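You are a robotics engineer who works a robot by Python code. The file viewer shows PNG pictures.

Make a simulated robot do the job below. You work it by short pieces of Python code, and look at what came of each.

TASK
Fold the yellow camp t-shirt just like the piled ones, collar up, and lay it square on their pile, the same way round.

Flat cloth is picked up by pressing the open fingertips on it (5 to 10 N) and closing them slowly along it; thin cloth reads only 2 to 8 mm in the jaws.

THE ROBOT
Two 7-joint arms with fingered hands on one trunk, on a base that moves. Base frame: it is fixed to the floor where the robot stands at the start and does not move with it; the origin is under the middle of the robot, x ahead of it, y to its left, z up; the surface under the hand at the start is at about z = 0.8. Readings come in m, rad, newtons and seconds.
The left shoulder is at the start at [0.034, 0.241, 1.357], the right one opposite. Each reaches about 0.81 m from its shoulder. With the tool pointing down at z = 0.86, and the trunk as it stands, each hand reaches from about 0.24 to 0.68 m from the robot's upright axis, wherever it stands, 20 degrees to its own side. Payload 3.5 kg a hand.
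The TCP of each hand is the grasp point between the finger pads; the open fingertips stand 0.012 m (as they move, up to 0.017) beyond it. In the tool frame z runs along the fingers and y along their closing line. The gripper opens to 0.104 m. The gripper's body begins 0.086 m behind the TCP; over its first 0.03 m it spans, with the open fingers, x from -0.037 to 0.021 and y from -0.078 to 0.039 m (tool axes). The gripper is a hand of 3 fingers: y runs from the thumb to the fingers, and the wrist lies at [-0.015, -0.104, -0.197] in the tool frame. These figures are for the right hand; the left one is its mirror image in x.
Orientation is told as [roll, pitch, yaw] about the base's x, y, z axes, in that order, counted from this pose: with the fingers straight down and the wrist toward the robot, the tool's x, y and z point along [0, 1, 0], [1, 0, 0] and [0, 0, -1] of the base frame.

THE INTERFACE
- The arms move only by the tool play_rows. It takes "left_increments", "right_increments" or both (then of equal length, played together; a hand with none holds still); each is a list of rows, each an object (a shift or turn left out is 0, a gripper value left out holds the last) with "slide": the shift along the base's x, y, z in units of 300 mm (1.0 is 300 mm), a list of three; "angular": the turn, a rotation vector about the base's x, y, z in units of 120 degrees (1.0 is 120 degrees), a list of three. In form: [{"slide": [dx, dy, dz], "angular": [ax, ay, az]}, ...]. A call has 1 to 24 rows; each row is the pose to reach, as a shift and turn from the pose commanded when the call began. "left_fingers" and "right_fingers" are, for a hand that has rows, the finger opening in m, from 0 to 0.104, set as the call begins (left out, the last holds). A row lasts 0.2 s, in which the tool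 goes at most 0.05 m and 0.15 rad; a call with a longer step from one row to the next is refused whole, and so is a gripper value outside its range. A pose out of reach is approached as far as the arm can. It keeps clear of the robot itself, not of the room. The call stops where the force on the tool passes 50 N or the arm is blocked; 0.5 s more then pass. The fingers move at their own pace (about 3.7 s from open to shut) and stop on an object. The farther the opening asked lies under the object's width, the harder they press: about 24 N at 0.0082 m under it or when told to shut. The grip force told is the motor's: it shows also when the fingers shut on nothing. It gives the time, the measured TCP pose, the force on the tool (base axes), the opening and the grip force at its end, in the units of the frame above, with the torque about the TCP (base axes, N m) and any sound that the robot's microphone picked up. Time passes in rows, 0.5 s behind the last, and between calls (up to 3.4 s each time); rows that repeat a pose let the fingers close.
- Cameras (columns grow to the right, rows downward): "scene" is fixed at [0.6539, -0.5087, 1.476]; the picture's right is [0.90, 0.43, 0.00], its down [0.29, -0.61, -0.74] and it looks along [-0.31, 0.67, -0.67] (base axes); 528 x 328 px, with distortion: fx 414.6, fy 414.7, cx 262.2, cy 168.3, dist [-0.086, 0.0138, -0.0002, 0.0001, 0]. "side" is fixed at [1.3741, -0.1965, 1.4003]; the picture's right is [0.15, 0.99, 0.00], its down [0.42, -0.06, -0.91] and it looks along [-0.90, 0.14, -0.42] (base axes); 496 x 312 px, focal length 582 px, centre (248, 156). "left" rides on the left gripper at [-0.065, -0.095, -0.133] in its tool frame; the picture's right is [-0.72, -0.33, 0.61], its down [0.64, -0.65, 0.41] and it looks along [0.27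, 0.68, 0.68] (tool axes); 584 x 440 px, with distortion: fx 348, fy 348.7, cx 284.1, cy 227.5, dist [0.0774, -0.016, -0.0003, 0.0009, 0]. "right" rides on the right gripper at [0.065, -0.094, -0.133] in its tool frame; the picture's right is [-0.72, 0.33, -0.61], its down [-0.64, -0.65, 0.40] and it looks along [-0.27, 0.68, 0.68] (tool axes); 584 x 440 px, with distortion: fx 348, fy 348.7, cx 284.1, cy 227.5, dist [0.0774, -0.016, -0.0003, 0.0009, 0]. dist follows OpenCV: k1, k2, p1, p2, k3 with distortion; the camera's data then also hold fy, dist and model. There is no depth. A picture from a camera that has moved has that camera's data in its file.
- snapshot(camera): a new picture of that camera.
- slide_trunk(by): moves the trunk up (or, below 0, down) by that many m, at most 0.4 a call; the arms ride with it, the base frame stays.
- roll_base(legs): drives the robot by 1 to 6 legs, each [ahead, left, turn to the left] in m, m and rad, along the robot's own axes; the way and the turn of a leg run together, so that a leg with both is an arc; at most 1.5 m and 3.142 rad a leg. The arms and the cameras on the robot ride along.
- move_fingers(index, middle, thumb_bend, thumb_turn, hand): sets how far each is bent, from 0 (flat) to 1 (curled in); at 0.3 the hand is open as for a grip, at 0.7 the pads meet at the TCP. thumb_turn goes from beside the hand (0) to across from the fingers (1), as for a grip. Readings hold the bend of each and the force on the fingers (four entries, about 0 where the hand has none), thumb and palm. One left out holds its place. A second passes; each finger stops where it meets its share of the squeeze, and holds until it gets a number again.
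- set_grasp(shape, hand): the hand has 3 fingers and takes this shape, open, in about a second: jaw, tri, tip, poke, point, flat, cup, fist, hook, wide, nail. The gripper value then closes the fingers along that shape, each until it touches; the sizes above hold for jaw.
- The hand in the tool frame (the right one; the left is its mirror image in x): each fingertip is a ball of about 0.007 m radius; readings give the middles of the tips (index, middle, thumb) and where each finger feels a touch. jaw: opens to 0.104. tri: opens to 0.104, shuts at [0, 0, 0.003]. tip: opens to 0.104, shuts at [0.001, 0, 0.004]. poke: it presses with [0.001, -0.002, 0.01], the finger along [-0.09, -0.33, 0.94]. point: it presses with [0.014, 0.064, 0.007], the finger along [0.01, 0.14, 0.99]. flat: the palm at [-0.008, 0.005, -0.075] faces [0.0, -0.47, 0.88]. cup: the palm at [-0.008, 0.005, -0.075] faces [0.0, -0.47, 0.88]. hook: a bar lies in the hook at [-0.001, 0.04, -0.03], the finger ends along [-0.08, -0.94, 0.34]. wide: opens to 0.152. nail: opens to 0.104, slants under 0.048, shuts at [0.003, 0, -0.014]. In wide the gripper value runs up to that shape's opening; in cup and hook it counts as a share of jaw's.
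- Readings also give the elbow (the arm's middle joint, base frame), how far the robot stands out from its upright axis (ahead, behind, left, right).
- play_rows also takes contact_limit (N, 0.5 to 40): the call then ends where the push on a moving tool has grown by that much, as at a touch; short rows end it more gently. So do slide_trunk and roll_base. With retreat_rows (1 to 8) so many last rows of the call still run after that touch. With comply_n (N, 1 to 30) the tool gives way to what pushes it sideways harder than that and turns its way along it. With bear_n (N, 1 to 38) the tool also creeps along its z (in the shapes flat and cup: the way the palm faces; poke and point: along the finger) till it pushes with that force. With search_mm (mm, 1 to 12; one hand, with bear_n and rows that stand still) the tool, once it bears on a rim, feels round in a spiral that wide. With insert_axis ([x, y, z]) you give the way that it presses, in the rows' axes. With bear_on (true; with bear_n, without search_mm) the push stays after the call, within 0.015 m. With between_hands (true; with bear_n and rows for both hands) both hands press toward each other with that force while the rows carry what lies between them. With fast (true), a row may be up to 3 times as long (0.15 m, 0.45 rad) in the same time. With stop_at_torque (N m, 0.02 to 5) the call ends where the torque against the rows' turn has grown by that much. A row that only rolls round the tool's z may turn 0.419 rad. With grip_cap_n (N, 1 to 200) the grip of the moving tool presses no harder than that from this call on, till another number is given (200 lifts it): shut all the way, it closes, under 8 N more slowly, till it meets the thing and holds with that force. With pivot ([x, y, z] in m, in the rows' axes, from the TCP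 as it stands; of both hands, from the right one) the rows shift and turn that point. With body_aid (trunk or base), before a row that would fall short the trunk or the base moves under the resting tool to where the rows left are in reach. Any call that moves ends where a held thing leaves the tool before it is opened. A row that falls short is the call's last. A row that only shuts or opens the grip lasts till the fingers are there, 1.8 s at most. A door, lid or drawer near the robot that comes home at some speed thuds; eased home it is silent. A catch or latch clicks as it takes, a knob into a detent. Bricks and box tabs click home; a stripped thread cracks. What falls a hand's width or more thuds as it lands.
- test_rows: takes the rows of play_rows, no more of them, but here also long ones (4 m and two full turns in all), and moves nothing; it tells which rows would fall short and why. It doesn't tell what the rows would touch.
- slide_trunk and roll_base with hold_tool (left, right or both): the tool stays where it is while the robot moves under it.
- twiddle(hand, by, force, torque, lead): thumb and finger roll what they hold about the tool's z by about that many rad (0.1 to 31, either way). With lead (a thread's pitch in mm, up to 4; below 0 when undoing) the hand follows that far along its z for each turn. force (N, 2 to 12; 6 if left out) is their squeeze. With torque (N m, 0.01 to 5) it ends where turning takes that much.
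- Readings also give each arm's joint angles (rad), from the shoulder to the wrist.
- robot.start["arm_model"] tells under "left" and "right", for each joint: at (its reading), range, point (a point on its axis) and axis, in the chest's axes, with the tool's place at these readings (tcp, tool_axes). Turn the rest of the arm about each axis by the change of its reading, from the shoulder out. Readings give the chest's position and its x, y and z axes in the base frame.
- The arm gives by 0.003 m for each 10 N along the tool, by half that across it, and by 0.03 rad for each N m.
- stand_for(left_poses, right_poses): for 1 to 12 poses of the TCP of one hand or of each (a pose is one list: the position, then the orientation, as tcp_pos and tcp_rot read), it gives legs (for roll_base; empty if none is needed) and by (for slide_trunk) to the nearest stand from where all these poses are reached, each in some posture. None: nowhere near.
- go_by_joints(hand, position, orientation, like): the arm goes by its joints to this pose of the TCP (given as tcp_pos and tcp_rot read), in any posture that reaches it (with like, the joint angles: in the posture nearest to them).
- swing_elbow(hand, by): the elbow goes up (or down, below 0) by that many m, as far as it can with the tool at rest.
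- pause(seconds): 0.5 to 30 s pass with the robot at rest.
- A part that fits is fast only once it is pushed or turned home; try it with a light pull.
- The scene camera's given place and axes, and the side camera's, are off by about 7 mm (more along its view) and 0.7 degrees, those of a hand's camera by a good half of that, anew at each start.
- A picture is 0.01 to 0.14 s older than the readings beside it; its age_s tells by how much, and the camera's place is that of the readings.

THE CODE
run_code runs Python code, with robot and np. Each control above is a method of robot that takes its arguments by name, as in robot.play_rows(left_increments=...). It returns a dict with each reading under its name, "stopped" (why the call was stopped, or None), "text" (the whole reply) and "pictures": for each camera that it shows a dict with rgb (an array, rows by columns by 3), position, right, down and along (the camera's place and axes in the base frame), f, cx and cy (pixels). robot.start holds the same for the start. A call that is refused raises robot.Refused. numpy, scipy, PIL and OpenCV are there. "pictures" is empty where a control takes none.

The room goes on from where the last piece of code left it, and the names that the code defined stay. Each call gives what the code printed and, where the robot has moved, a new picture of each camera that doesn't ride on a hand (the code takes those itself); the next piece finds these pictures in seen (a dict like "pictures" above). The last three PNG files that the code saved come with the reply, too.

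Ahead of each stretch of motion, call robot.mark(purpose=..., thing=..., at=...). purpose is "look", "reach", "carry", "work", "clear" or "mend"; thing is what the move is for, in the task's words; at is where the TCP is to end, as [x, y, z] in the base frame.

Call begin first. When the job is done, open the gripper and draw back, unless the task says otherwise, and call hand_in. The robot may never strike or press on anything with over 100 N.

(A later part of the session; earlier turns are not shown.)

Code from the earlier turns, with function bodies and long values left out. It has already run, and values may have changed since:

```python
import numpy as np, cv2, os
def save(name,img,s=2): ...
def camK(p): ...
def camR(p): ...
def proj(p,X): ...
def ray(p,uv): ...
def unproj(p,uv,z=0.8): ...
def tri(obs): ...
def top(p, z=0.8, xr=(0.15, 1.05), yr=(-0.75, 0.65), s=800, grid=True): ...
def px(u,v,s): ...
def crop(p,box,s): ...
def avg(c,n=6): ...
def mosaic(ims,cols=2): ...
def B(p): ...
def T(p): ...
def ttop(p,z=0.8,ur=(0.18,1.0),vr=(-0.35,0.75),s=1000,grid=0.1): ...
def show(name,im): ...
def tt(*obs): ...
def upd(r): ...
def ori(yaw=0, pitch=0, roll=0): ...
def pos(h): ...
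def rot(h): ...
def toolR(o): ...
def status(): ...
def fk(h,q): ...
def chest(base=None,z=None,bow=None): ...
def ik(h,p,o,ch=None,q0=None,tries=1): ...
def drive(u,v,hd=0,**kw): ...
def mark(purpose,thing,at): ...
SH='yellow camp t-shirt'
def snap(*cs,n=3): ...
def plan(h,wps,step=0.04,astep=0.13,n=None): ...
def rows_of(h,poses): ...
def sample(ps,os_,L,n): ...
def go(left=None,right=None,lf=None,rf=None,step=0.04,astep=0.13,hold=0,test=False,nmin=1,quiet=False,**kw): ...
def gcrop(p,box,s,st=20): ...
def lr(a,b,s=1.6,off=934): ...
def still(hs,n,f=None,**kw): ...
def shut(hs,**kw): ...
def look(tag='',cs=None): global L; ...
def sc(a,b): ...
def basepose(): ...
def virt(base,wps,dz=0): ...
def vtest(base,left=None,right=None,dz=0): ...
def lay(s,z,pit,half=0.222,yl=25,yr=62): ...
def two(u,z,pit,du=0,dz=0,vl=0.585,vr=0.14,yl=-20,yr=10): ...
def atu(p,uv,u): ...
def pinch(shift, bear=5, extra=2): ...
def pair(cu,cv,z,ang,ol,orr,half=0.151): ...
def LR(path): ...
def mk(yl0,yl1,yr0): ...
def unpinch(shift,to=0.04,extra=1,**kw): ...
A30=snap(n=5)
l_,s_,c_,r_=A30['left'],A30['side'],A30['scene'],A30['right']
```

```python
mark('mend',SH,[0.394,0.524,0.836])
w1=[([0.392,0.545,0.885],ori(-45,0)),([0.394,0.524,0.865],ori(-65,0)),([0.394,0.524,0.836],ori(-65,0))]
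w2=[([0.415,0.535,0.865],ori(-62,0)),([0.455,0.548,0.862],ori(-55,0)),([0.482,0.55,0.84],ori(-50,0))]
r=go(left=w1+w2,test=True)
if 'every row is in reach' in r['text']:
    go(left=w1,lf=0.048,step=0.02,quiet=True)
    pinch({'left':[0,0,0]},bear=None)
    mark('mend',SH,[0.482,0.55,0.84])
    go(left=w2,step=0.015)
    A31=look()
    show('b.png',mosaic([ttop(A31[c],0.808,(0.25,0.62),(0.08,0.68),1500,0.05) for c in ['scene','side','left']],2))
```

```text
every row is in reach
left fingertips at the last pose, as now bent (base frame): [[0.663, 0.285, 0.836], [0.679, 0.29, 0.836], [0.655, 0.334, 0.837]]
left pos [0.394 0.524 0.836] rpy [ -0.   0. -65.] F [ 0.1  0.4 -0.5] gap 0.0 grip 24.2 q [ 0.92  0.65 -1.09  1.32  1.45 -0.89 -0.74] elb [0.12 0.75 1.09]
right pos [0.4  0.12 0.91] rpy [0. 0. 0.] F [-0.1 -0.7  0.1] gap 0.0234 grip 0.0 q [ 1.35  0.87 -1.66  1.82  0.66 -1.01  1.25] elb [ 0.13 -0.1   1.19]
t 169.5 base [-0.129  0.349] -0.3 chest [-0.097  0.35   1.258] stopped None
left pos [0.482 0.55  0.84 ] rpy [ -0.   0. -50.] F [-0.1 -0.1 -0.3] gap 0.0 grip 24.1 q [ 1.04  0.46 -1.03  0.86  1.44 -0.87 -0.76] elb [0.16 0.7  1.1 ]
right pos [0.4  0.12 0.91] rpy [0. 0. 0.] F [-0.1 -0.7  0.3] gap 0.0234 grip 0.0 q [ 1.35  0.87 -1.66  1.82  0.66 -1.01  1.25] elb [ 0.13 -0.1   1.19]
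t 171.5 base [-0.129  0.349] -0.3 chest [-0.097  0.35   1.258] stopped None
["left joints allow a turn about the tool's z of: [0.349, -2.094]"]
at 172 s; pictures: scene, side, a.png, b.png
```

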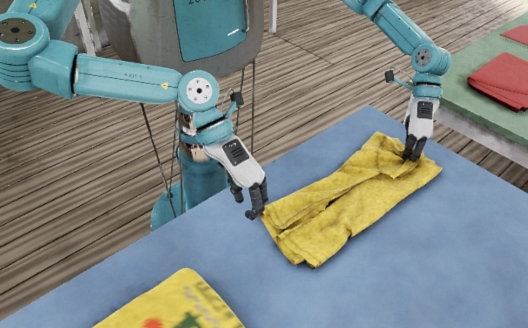

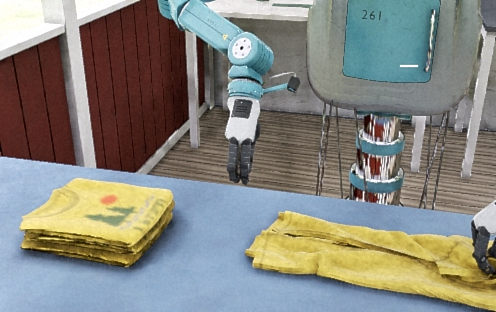

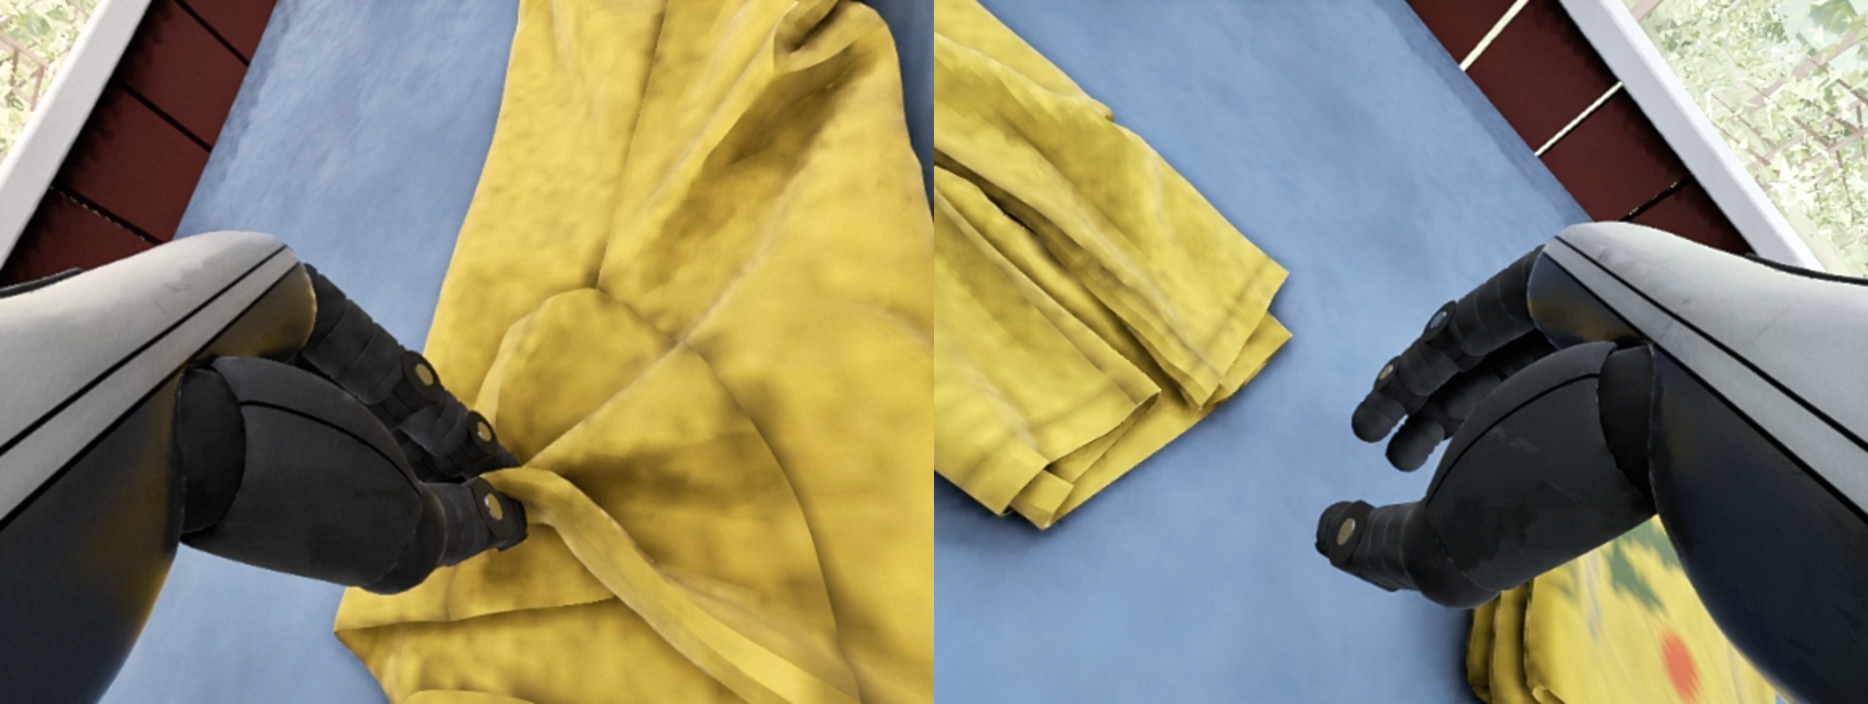

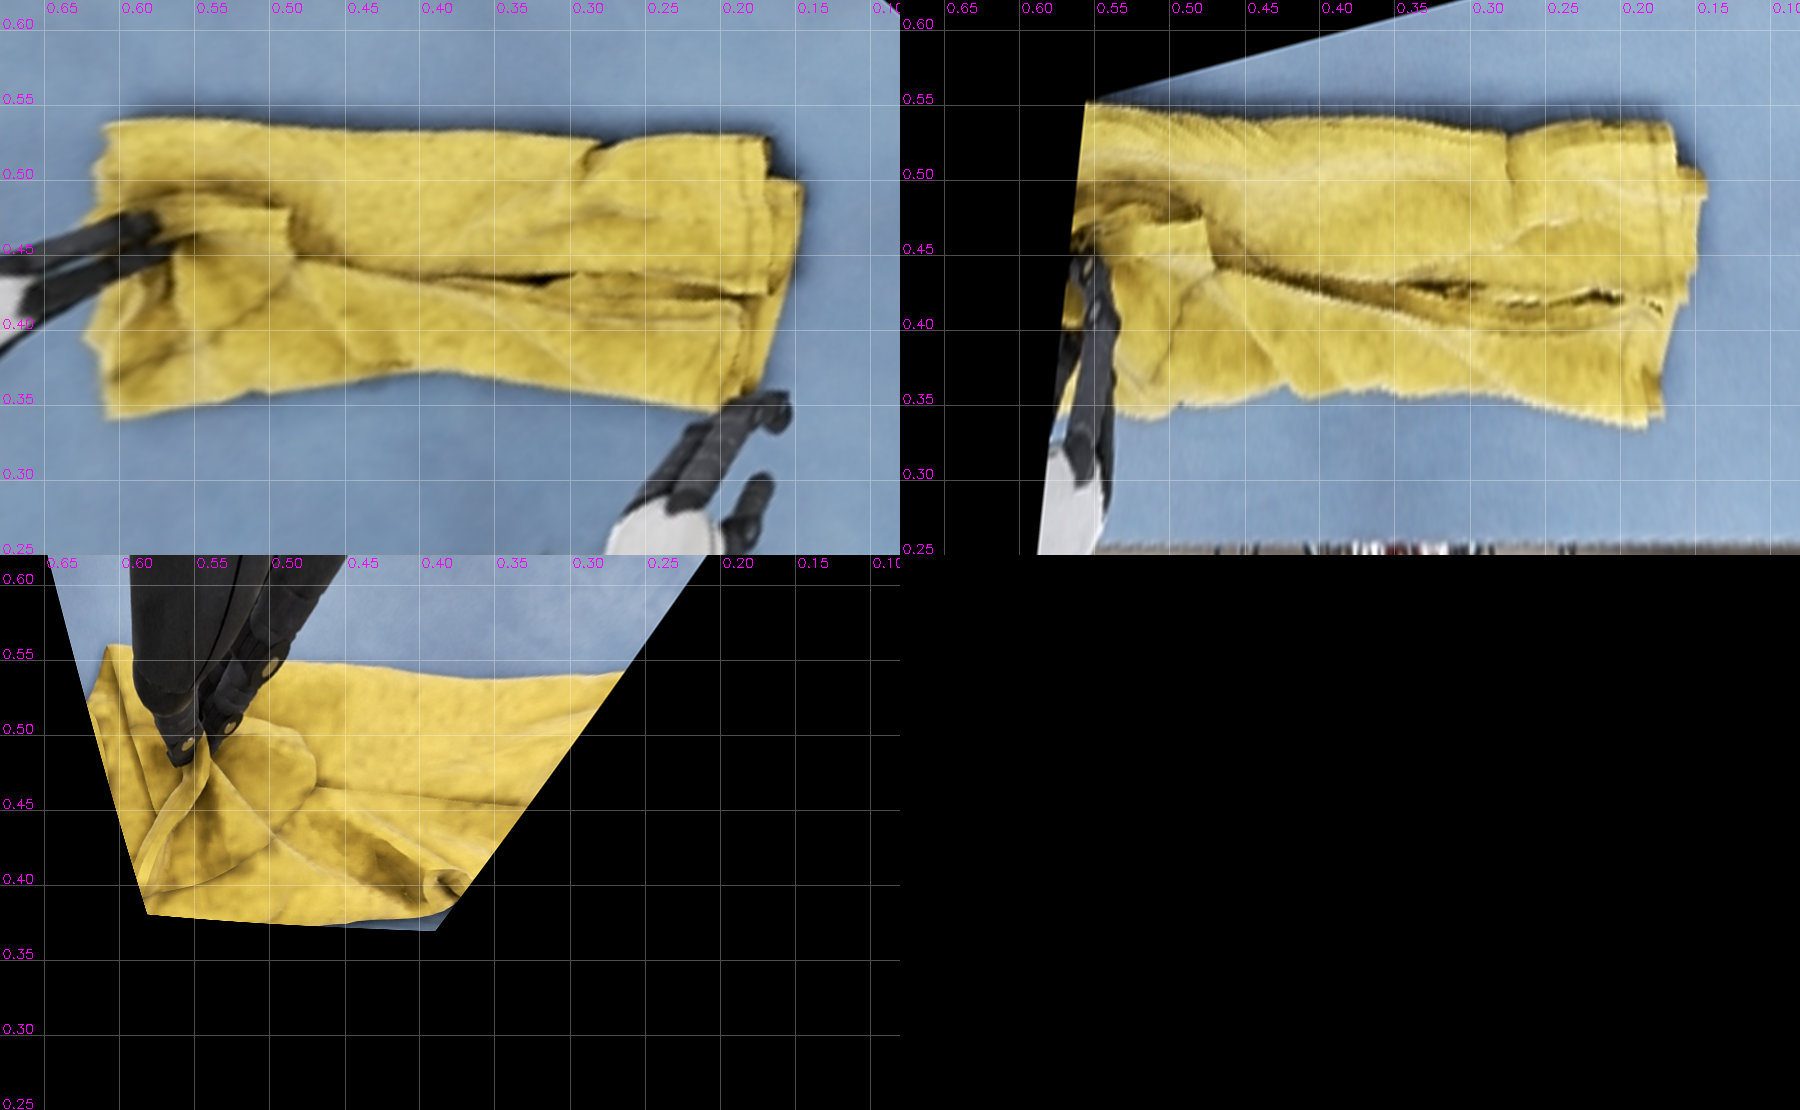

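```python
A31=snap(n=5)
l_,s_,c_,r_=A31['left'],A31['side'],A31['scene'],A31['right']
show('a.png',mosaic([gcrop(r_,(0,140,240,340),4),gcrop(s_,(235,200,335,285),9,10)]))
print('flap corner',tt((r_,px(1158-934,395,1.6)),(s_,[271,228])))
for z in(0.808,0.82):
    print(z,np.round(T(unproj(r_,[px(1158-934,395,1.6),px(1046-934,530,1.6),px(1003-934,515,1.6),px(1200-934,408,1.6),px(1291-934,337,1.6)],z)),3)[:,:2].tolist())
```

```text
flap corner (array([0.428, 0.179, 0.821]), array([0.005, 0.005]))
0.808 [[0.433, 0.184], [0.367, 0.181], [0.364, 0.195], [0.441, 0.166], [0.509, 0.152]]
0.82 [[0.427, 0.184], [0.364, 0.181], [0.361, 0.195], [0.434, 0.167], [0.498, 0.154]]
at 172 s; pictures: a.png
```

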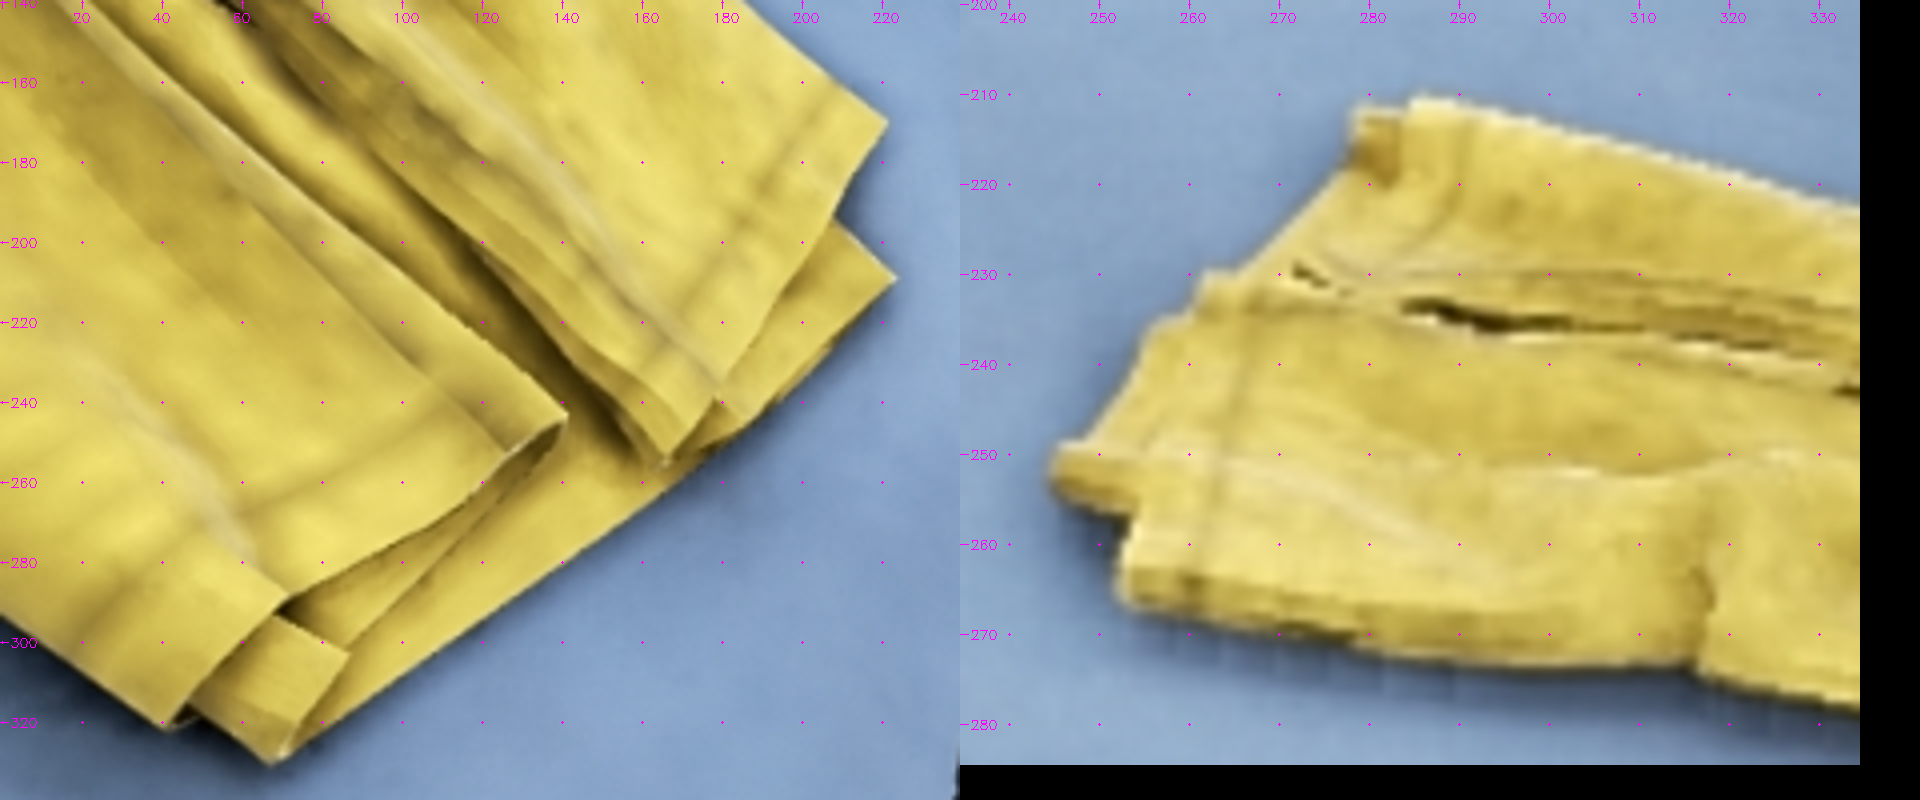

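```python
mark('mend',SH,[0.412,0.192,0.819])
w1=[([0.405,0.16,0.885],ori(40,0)),([0.411,0.19,0.85],ori(72,0)),([0.411,0.192,0.819],ori(72,0))]
r=go(right=w1,test=True)
if 'every row is in reach' in r['text']:
    go(right=w1,rf=0.032,step=0.02,quiet=True)
    pinch({'right':[0,0.004,0]},bear=None)
    mark('mend',SH,[0.39,0.18,0.865])
    go(left=[([0.465,0.545,0.862],ori(-48,0)),([0.42,0.535,0.895],ori(-45,0))],right=[([0.408,0.192,0.835],ori(72,0)),([0.388,0.18,0.858],ori(70,0))],step=0.015)
    A32=look()
```

```text
every row is in reach
right fingertips at the last pose, as now bent (base frame): [[0.462, 0.028, 0.815], [0.474, 0.016, 0.815], [0.441, -0.004, 0.816]]
left pos [0.482 0.55  0.84 ] rpy [ -0.   0. -50.] F [-0.1 -0.3 -0.7] gap 0.0 grip 23.9 q [ 1.04  0.46 -1.03  0.87  1.44 -0.87 -0.75] elb [0.16 0.7  1.1 ]
right pos [0.411 0.196 0.819] rpy [ 0. -0. 72.] F [ 0.2 -0.6  0.6] gap 0.0 grip 24.2 q [ 1.22  0.54 -1.64  1.07  1.99 -0.7  -1.07] elb [ 0.17 -0.02  1.14]
t 178.8 base [-0.129  0.349] -0.3 chest [-0.097  0.35   1.258] stopped None
left pos [0.42  0.535 0.895] rpy [  0.  -0. -45.] F [ 0.3  0.  -0.5] gap 0.0 grip 23.6 q [ 0.99  0.73 -1.1   1.5   1.18 -0.88 -0.15] elb [0.12 0.77 1.12]
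right pos [0.388 0.181 0.857] rpy [ 0.  0. 70.] F [ 0.3 -0.5  0.6] gap 0.0 grip 2.6 q [ 1.31  0.7  -1.7   1.35  1.88 -0.66 -0.84] elb [ 0.15 -0.06  1.17]
t 180.5 base [-0.129  0.349] -0.3 chest [-0.097  0.35   1.258] stopped None
["left joints allow a turn about the tool's z of: [1.222, -2.793]", "right joints allow a turn about the tool's z of: [0.175, -1.047]"]
at 181 s; pictures: scene, side, a.png, b.png
```

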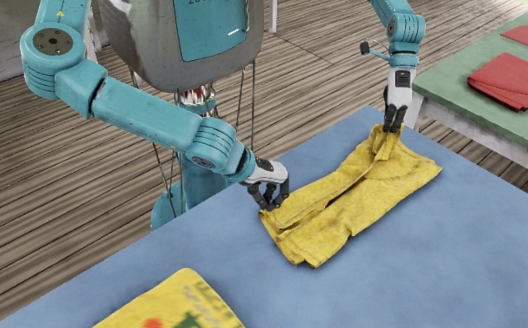

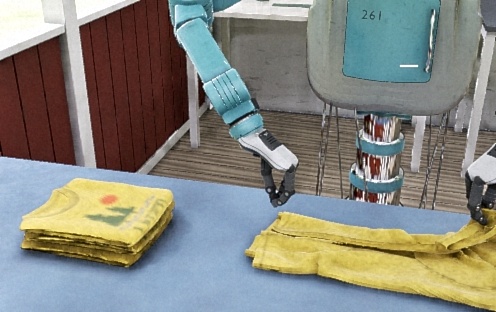

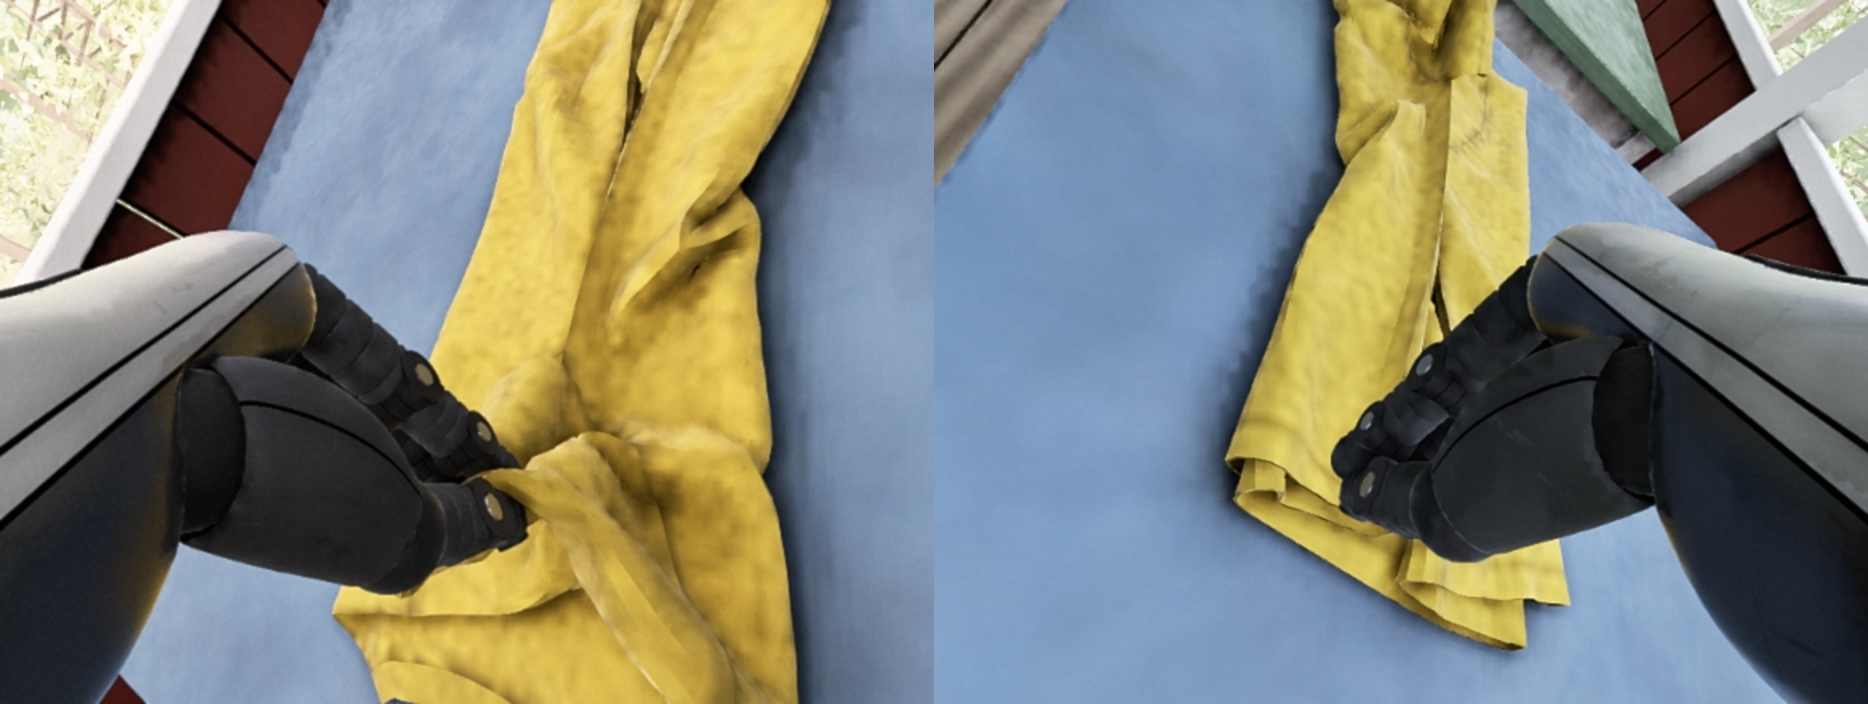

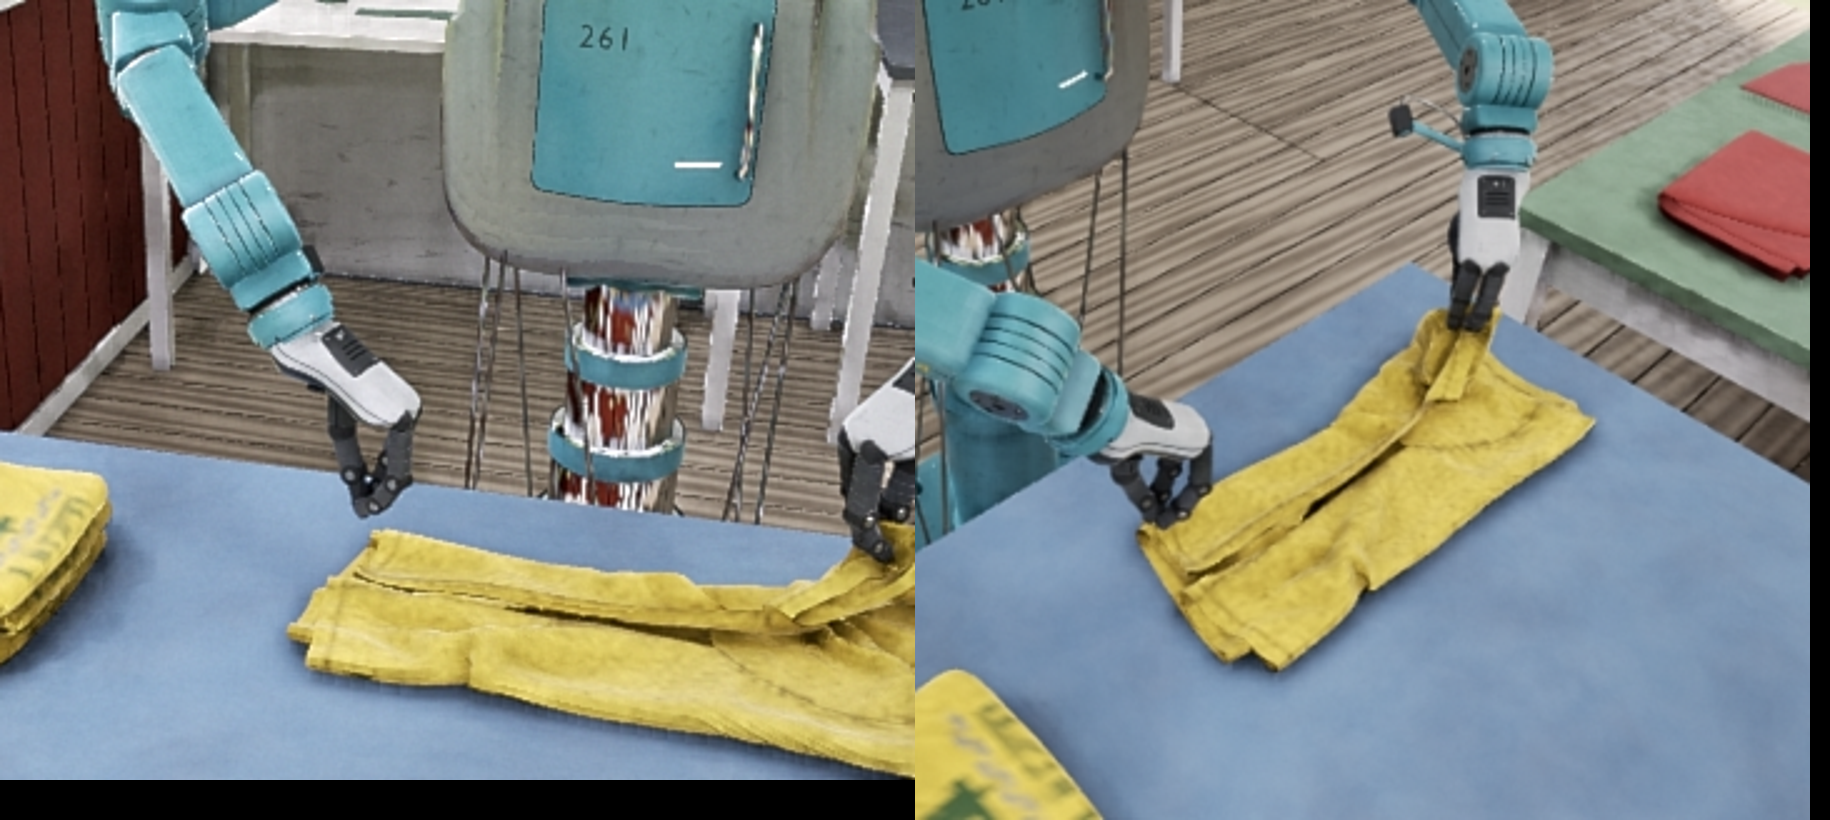

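```python
mark('mend',SH,[0.25,0.515,0.835])
go(left=[([0.365,0.525,0.905],ori(-40,0)),([0.30,0.518,0.875],ori(-32,0)),([0.25,0.515,0.838],ori(-25,0))],right=[([0.375,0.16,0.875],ori(50,0)),([0.35,0.135,0.89],ori(25,0)),([0.33,0.12,0.895],ori(5,0))],rf=0.036,step=0.018)
A33=look()
show('b.png',mosaic([ttop(A33[c],0.808,(0.2,0.62),(0.08,0.68),1500,0.05) for c in ['scene','side','left','right']],2))
```

```text
left pos [0.25  0.515 0.838] rpy [  0.   0. -25.] F [ 0.7  0.2 -0.1] gap 0.0 grip 24.4 q [ 0.52  0.91 -1.1   2.16  0.31 -1.03  0.82] elb [0.02 0.81 1.07]
right pos [0.331 0.12  0.896] rpy [ 0. -0.  5.] F [ 0.1 -0.8  0.7] gap 0.0369 grip 0.1 q [ 1.24  1.01 -1.66  2.07  0.51 -1.03  1.3 ] elb [ 0.09 -0.13  1.18]
t 183.4 base [-0.129  0.349] -0.3 chest [-0.097  0.35   1.258] stopped None
["left joints allow a turn about the tool's z of: [4.014, -1.571]", "right joints allow a turn about the tool's z of: [2.094, -0.698]"]
at 184 s; pictures: scene, side, a.png, b.png
```

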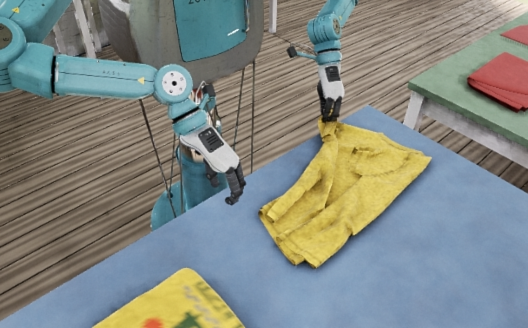

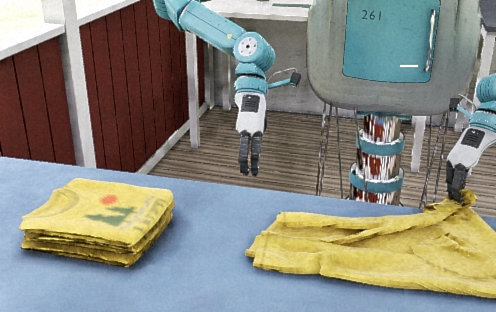

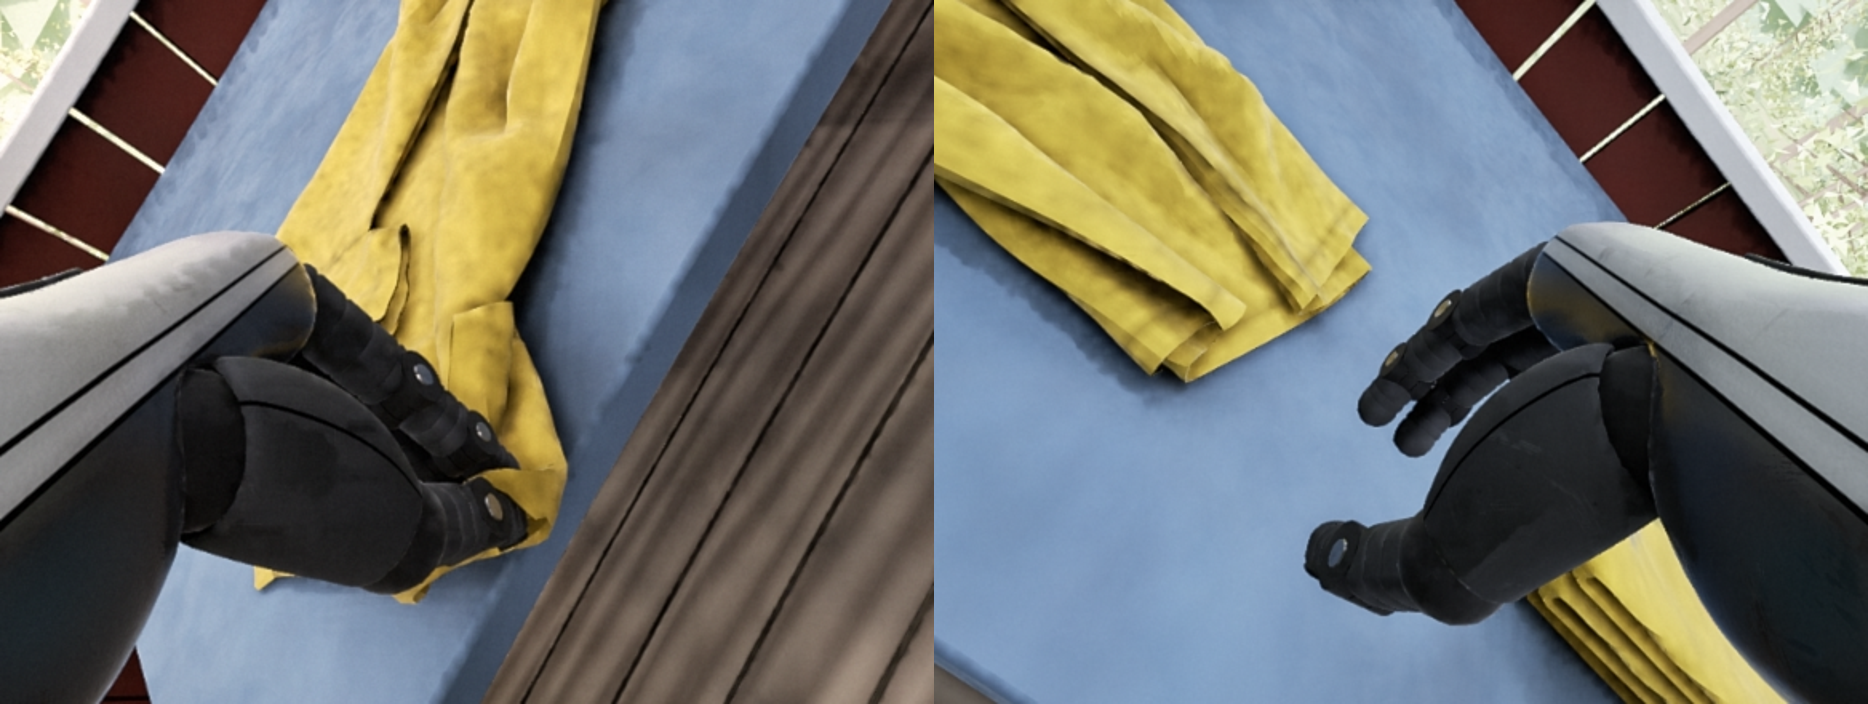

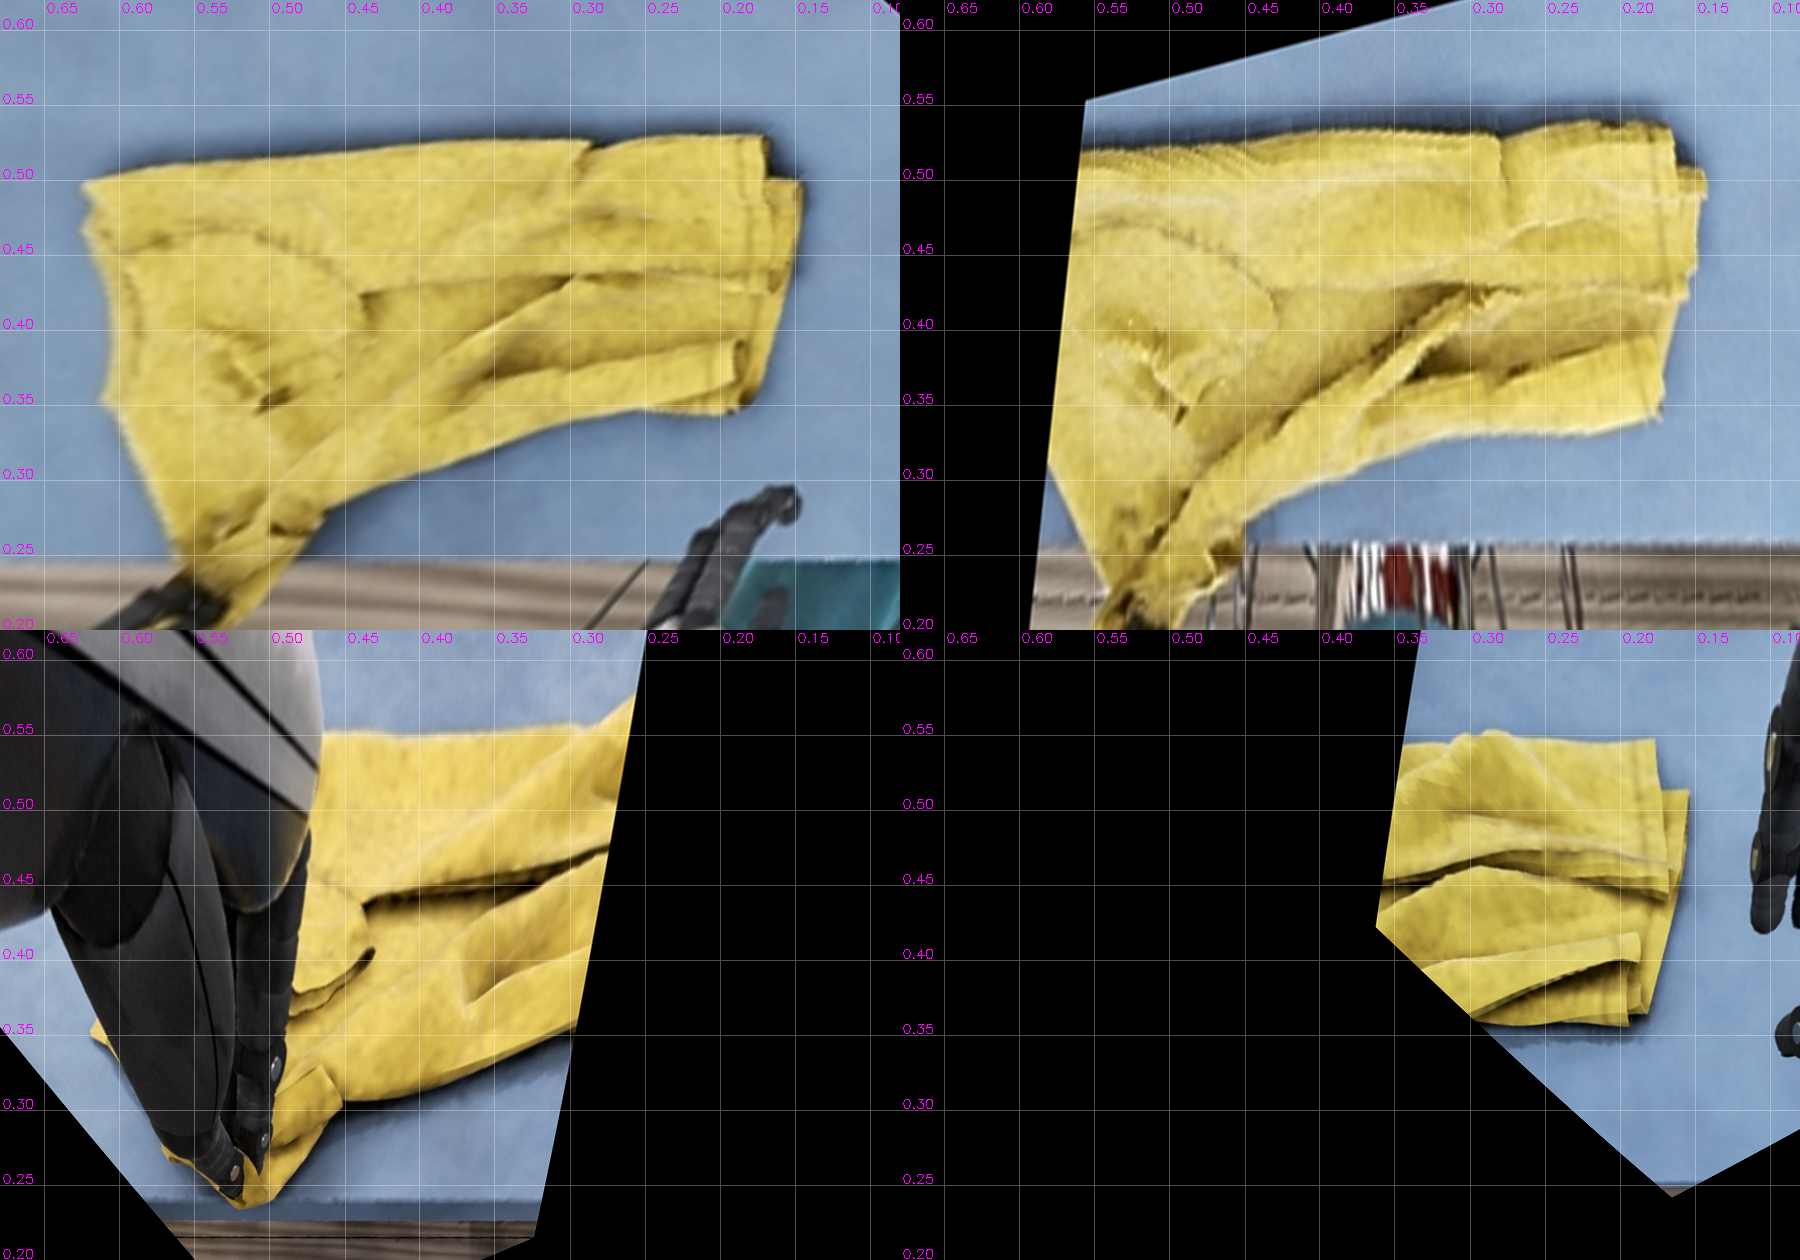

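```python
A33=snap(n=5)
l_,s_,c_,r_=A33['left'],A33['side'],A33['scene'],A33['right']
show('a.png',mosaic([gcrop(r_,(60,100,290,260),4),gcrop(s_,(235,200,335,285),9,10)]))
show('b.png',gcrop(c_,(245,185,345,275),9,10))
```

```text
at 184 s; pictures: a.png, b.png
```

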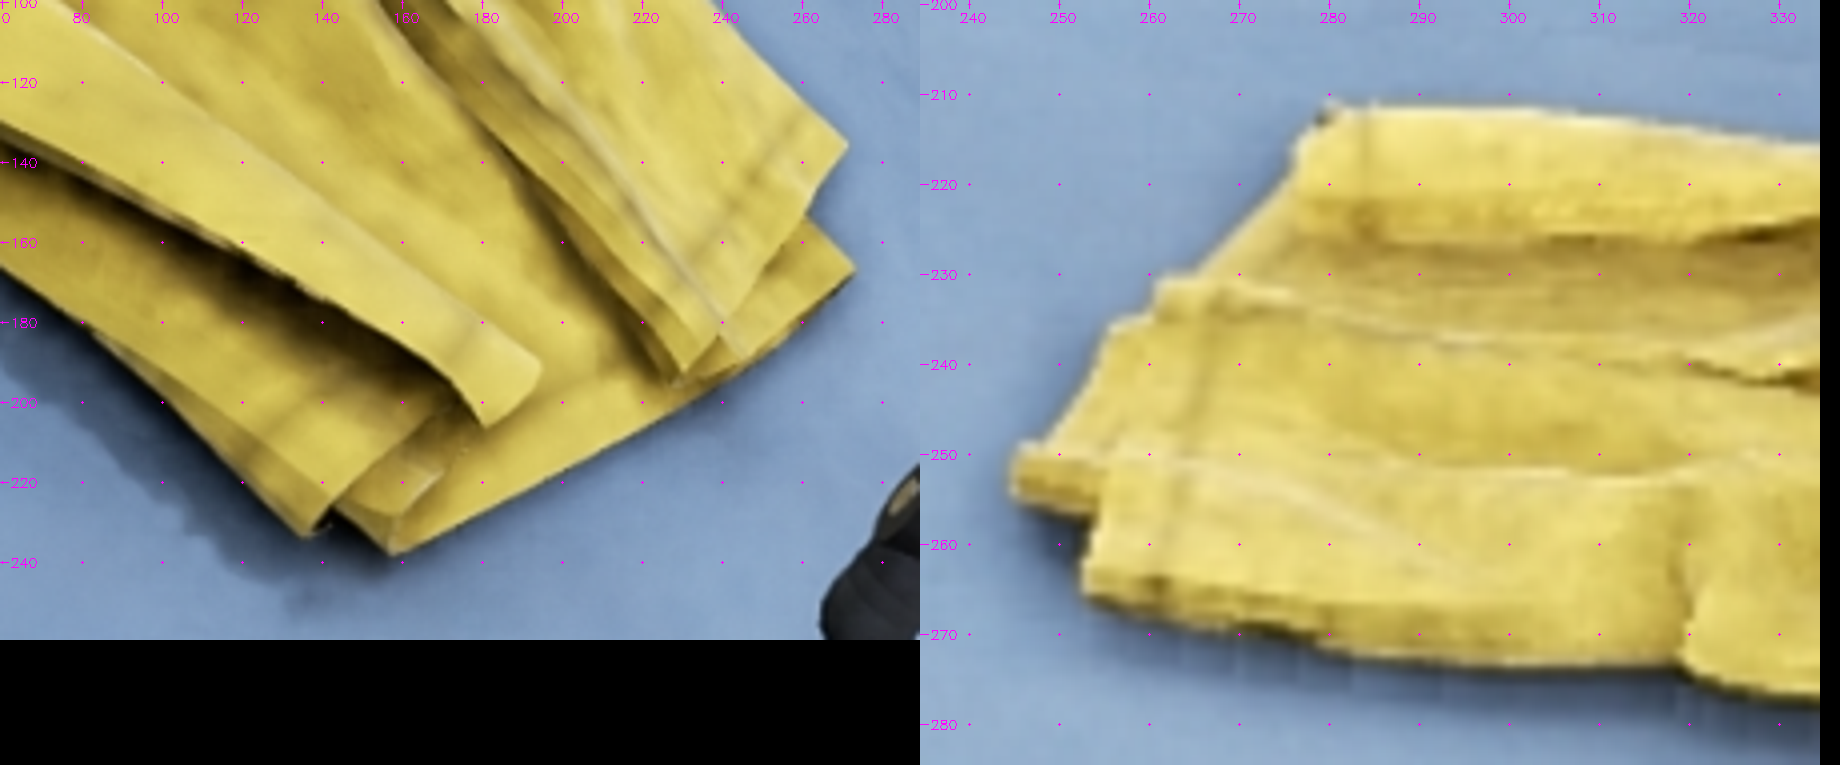

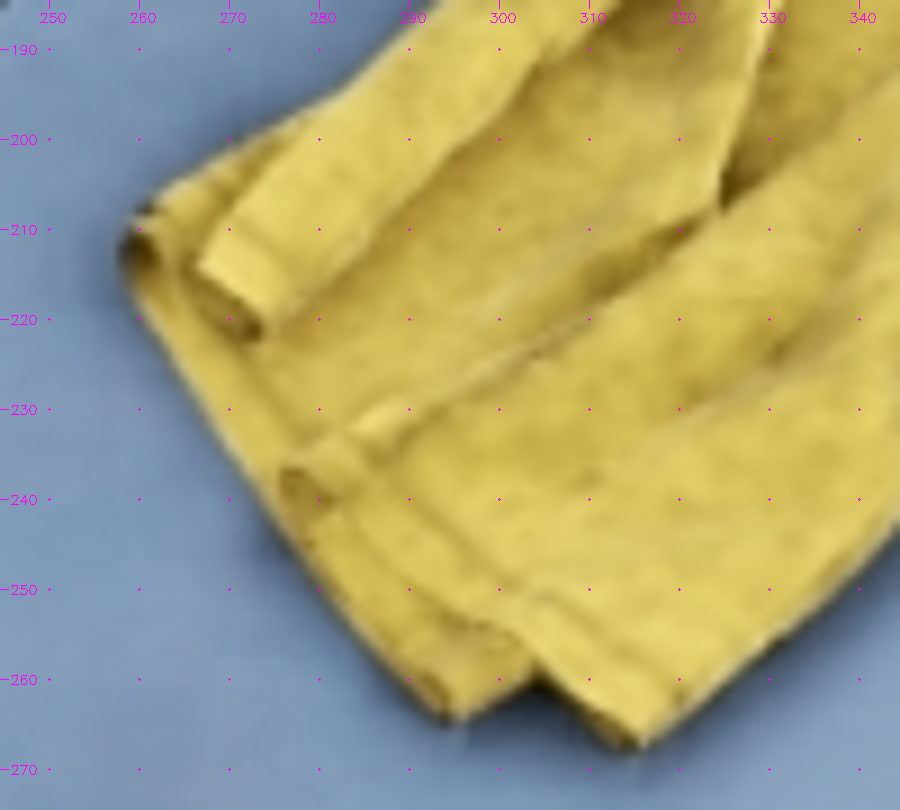

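```python
e1=tt((r_,[181,206]),(c_,[267,214]));e2=tt((r_,[195,191]),(c_,[274,218]));print(e1,e2)
uc=(e1[0][0]+e2[0][0])/2+0.003
mark('mend',SH,[uc,0.208,0.82])
go(right=[([uc,0.2,0.86],ori(3,0)),([uc,0.208,0.8195],ori(3,0))],rf=0.04,step=0.02,quiet=True)
pinch({'right':[0,0,0]},bear=None)
go(right=[([uc-0.003,0.206,0.835],None),([uc-0.025,0.198,0.853],None)],step=0.012)
A34=look()
```

```text
(array([0.381, 0.183, 0.828]), array([0.004, 0.004])) (array([0.399, 0.185, 0.829]), array([0.003, 0.003]))
left pos [0.25  0.515 0.838] rpy [ -0.   0. -25.] F [ 0.5  0.3 -0.7] gap 0.0 grip 24.5 q [ 0.52  0.91 -1.11  2.16  0.32 -1.03  0.82] elb [0.02 0.81 1.08]
right pos [0.393 0.208 0.819] rpy [-1.  0.  3.] F [-0.3 -0.1  1.3] gap 0.0 grip 24.5 q [ 1.16  0.57 -1.69  1.6   0.44 -1.    1.39] elb [ 0.16 -0.03  1.12]
t 190.4 base [-0.129  0.349] -0.3 chest [-0.097  0.35   1.258] stopped None
left pos [0.25  0.515 0.838] rpy [ -0.   0. -25.] F [ 0.3  0.1 -0.5] gap 0.0 grip 24.3 q [ 0.52  0.91 -1.11  2.16  0.32 -1.03  0.82] elb [0.02 0.81 1.08]
right pos [0.368 0.198 0.854] rpy [-1.  0.  3.] F [ 0.5 -0.3  0.4] gap 0.0 grip 24.0 q [ 1.19  0.68 -1.66  1.8   0.45 -1.11  1.4 ] elb [ 0.15 -0.06  1.14]
t 191.6 base [-0.129  0.349] -0.3 chest [-0.097  0.35   1.258] stopped None
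["right joints allow a turn about the tool's z of: [2.443, -0.698]"]
at 192 s; pictures: scene, side, a.png, b.png
```

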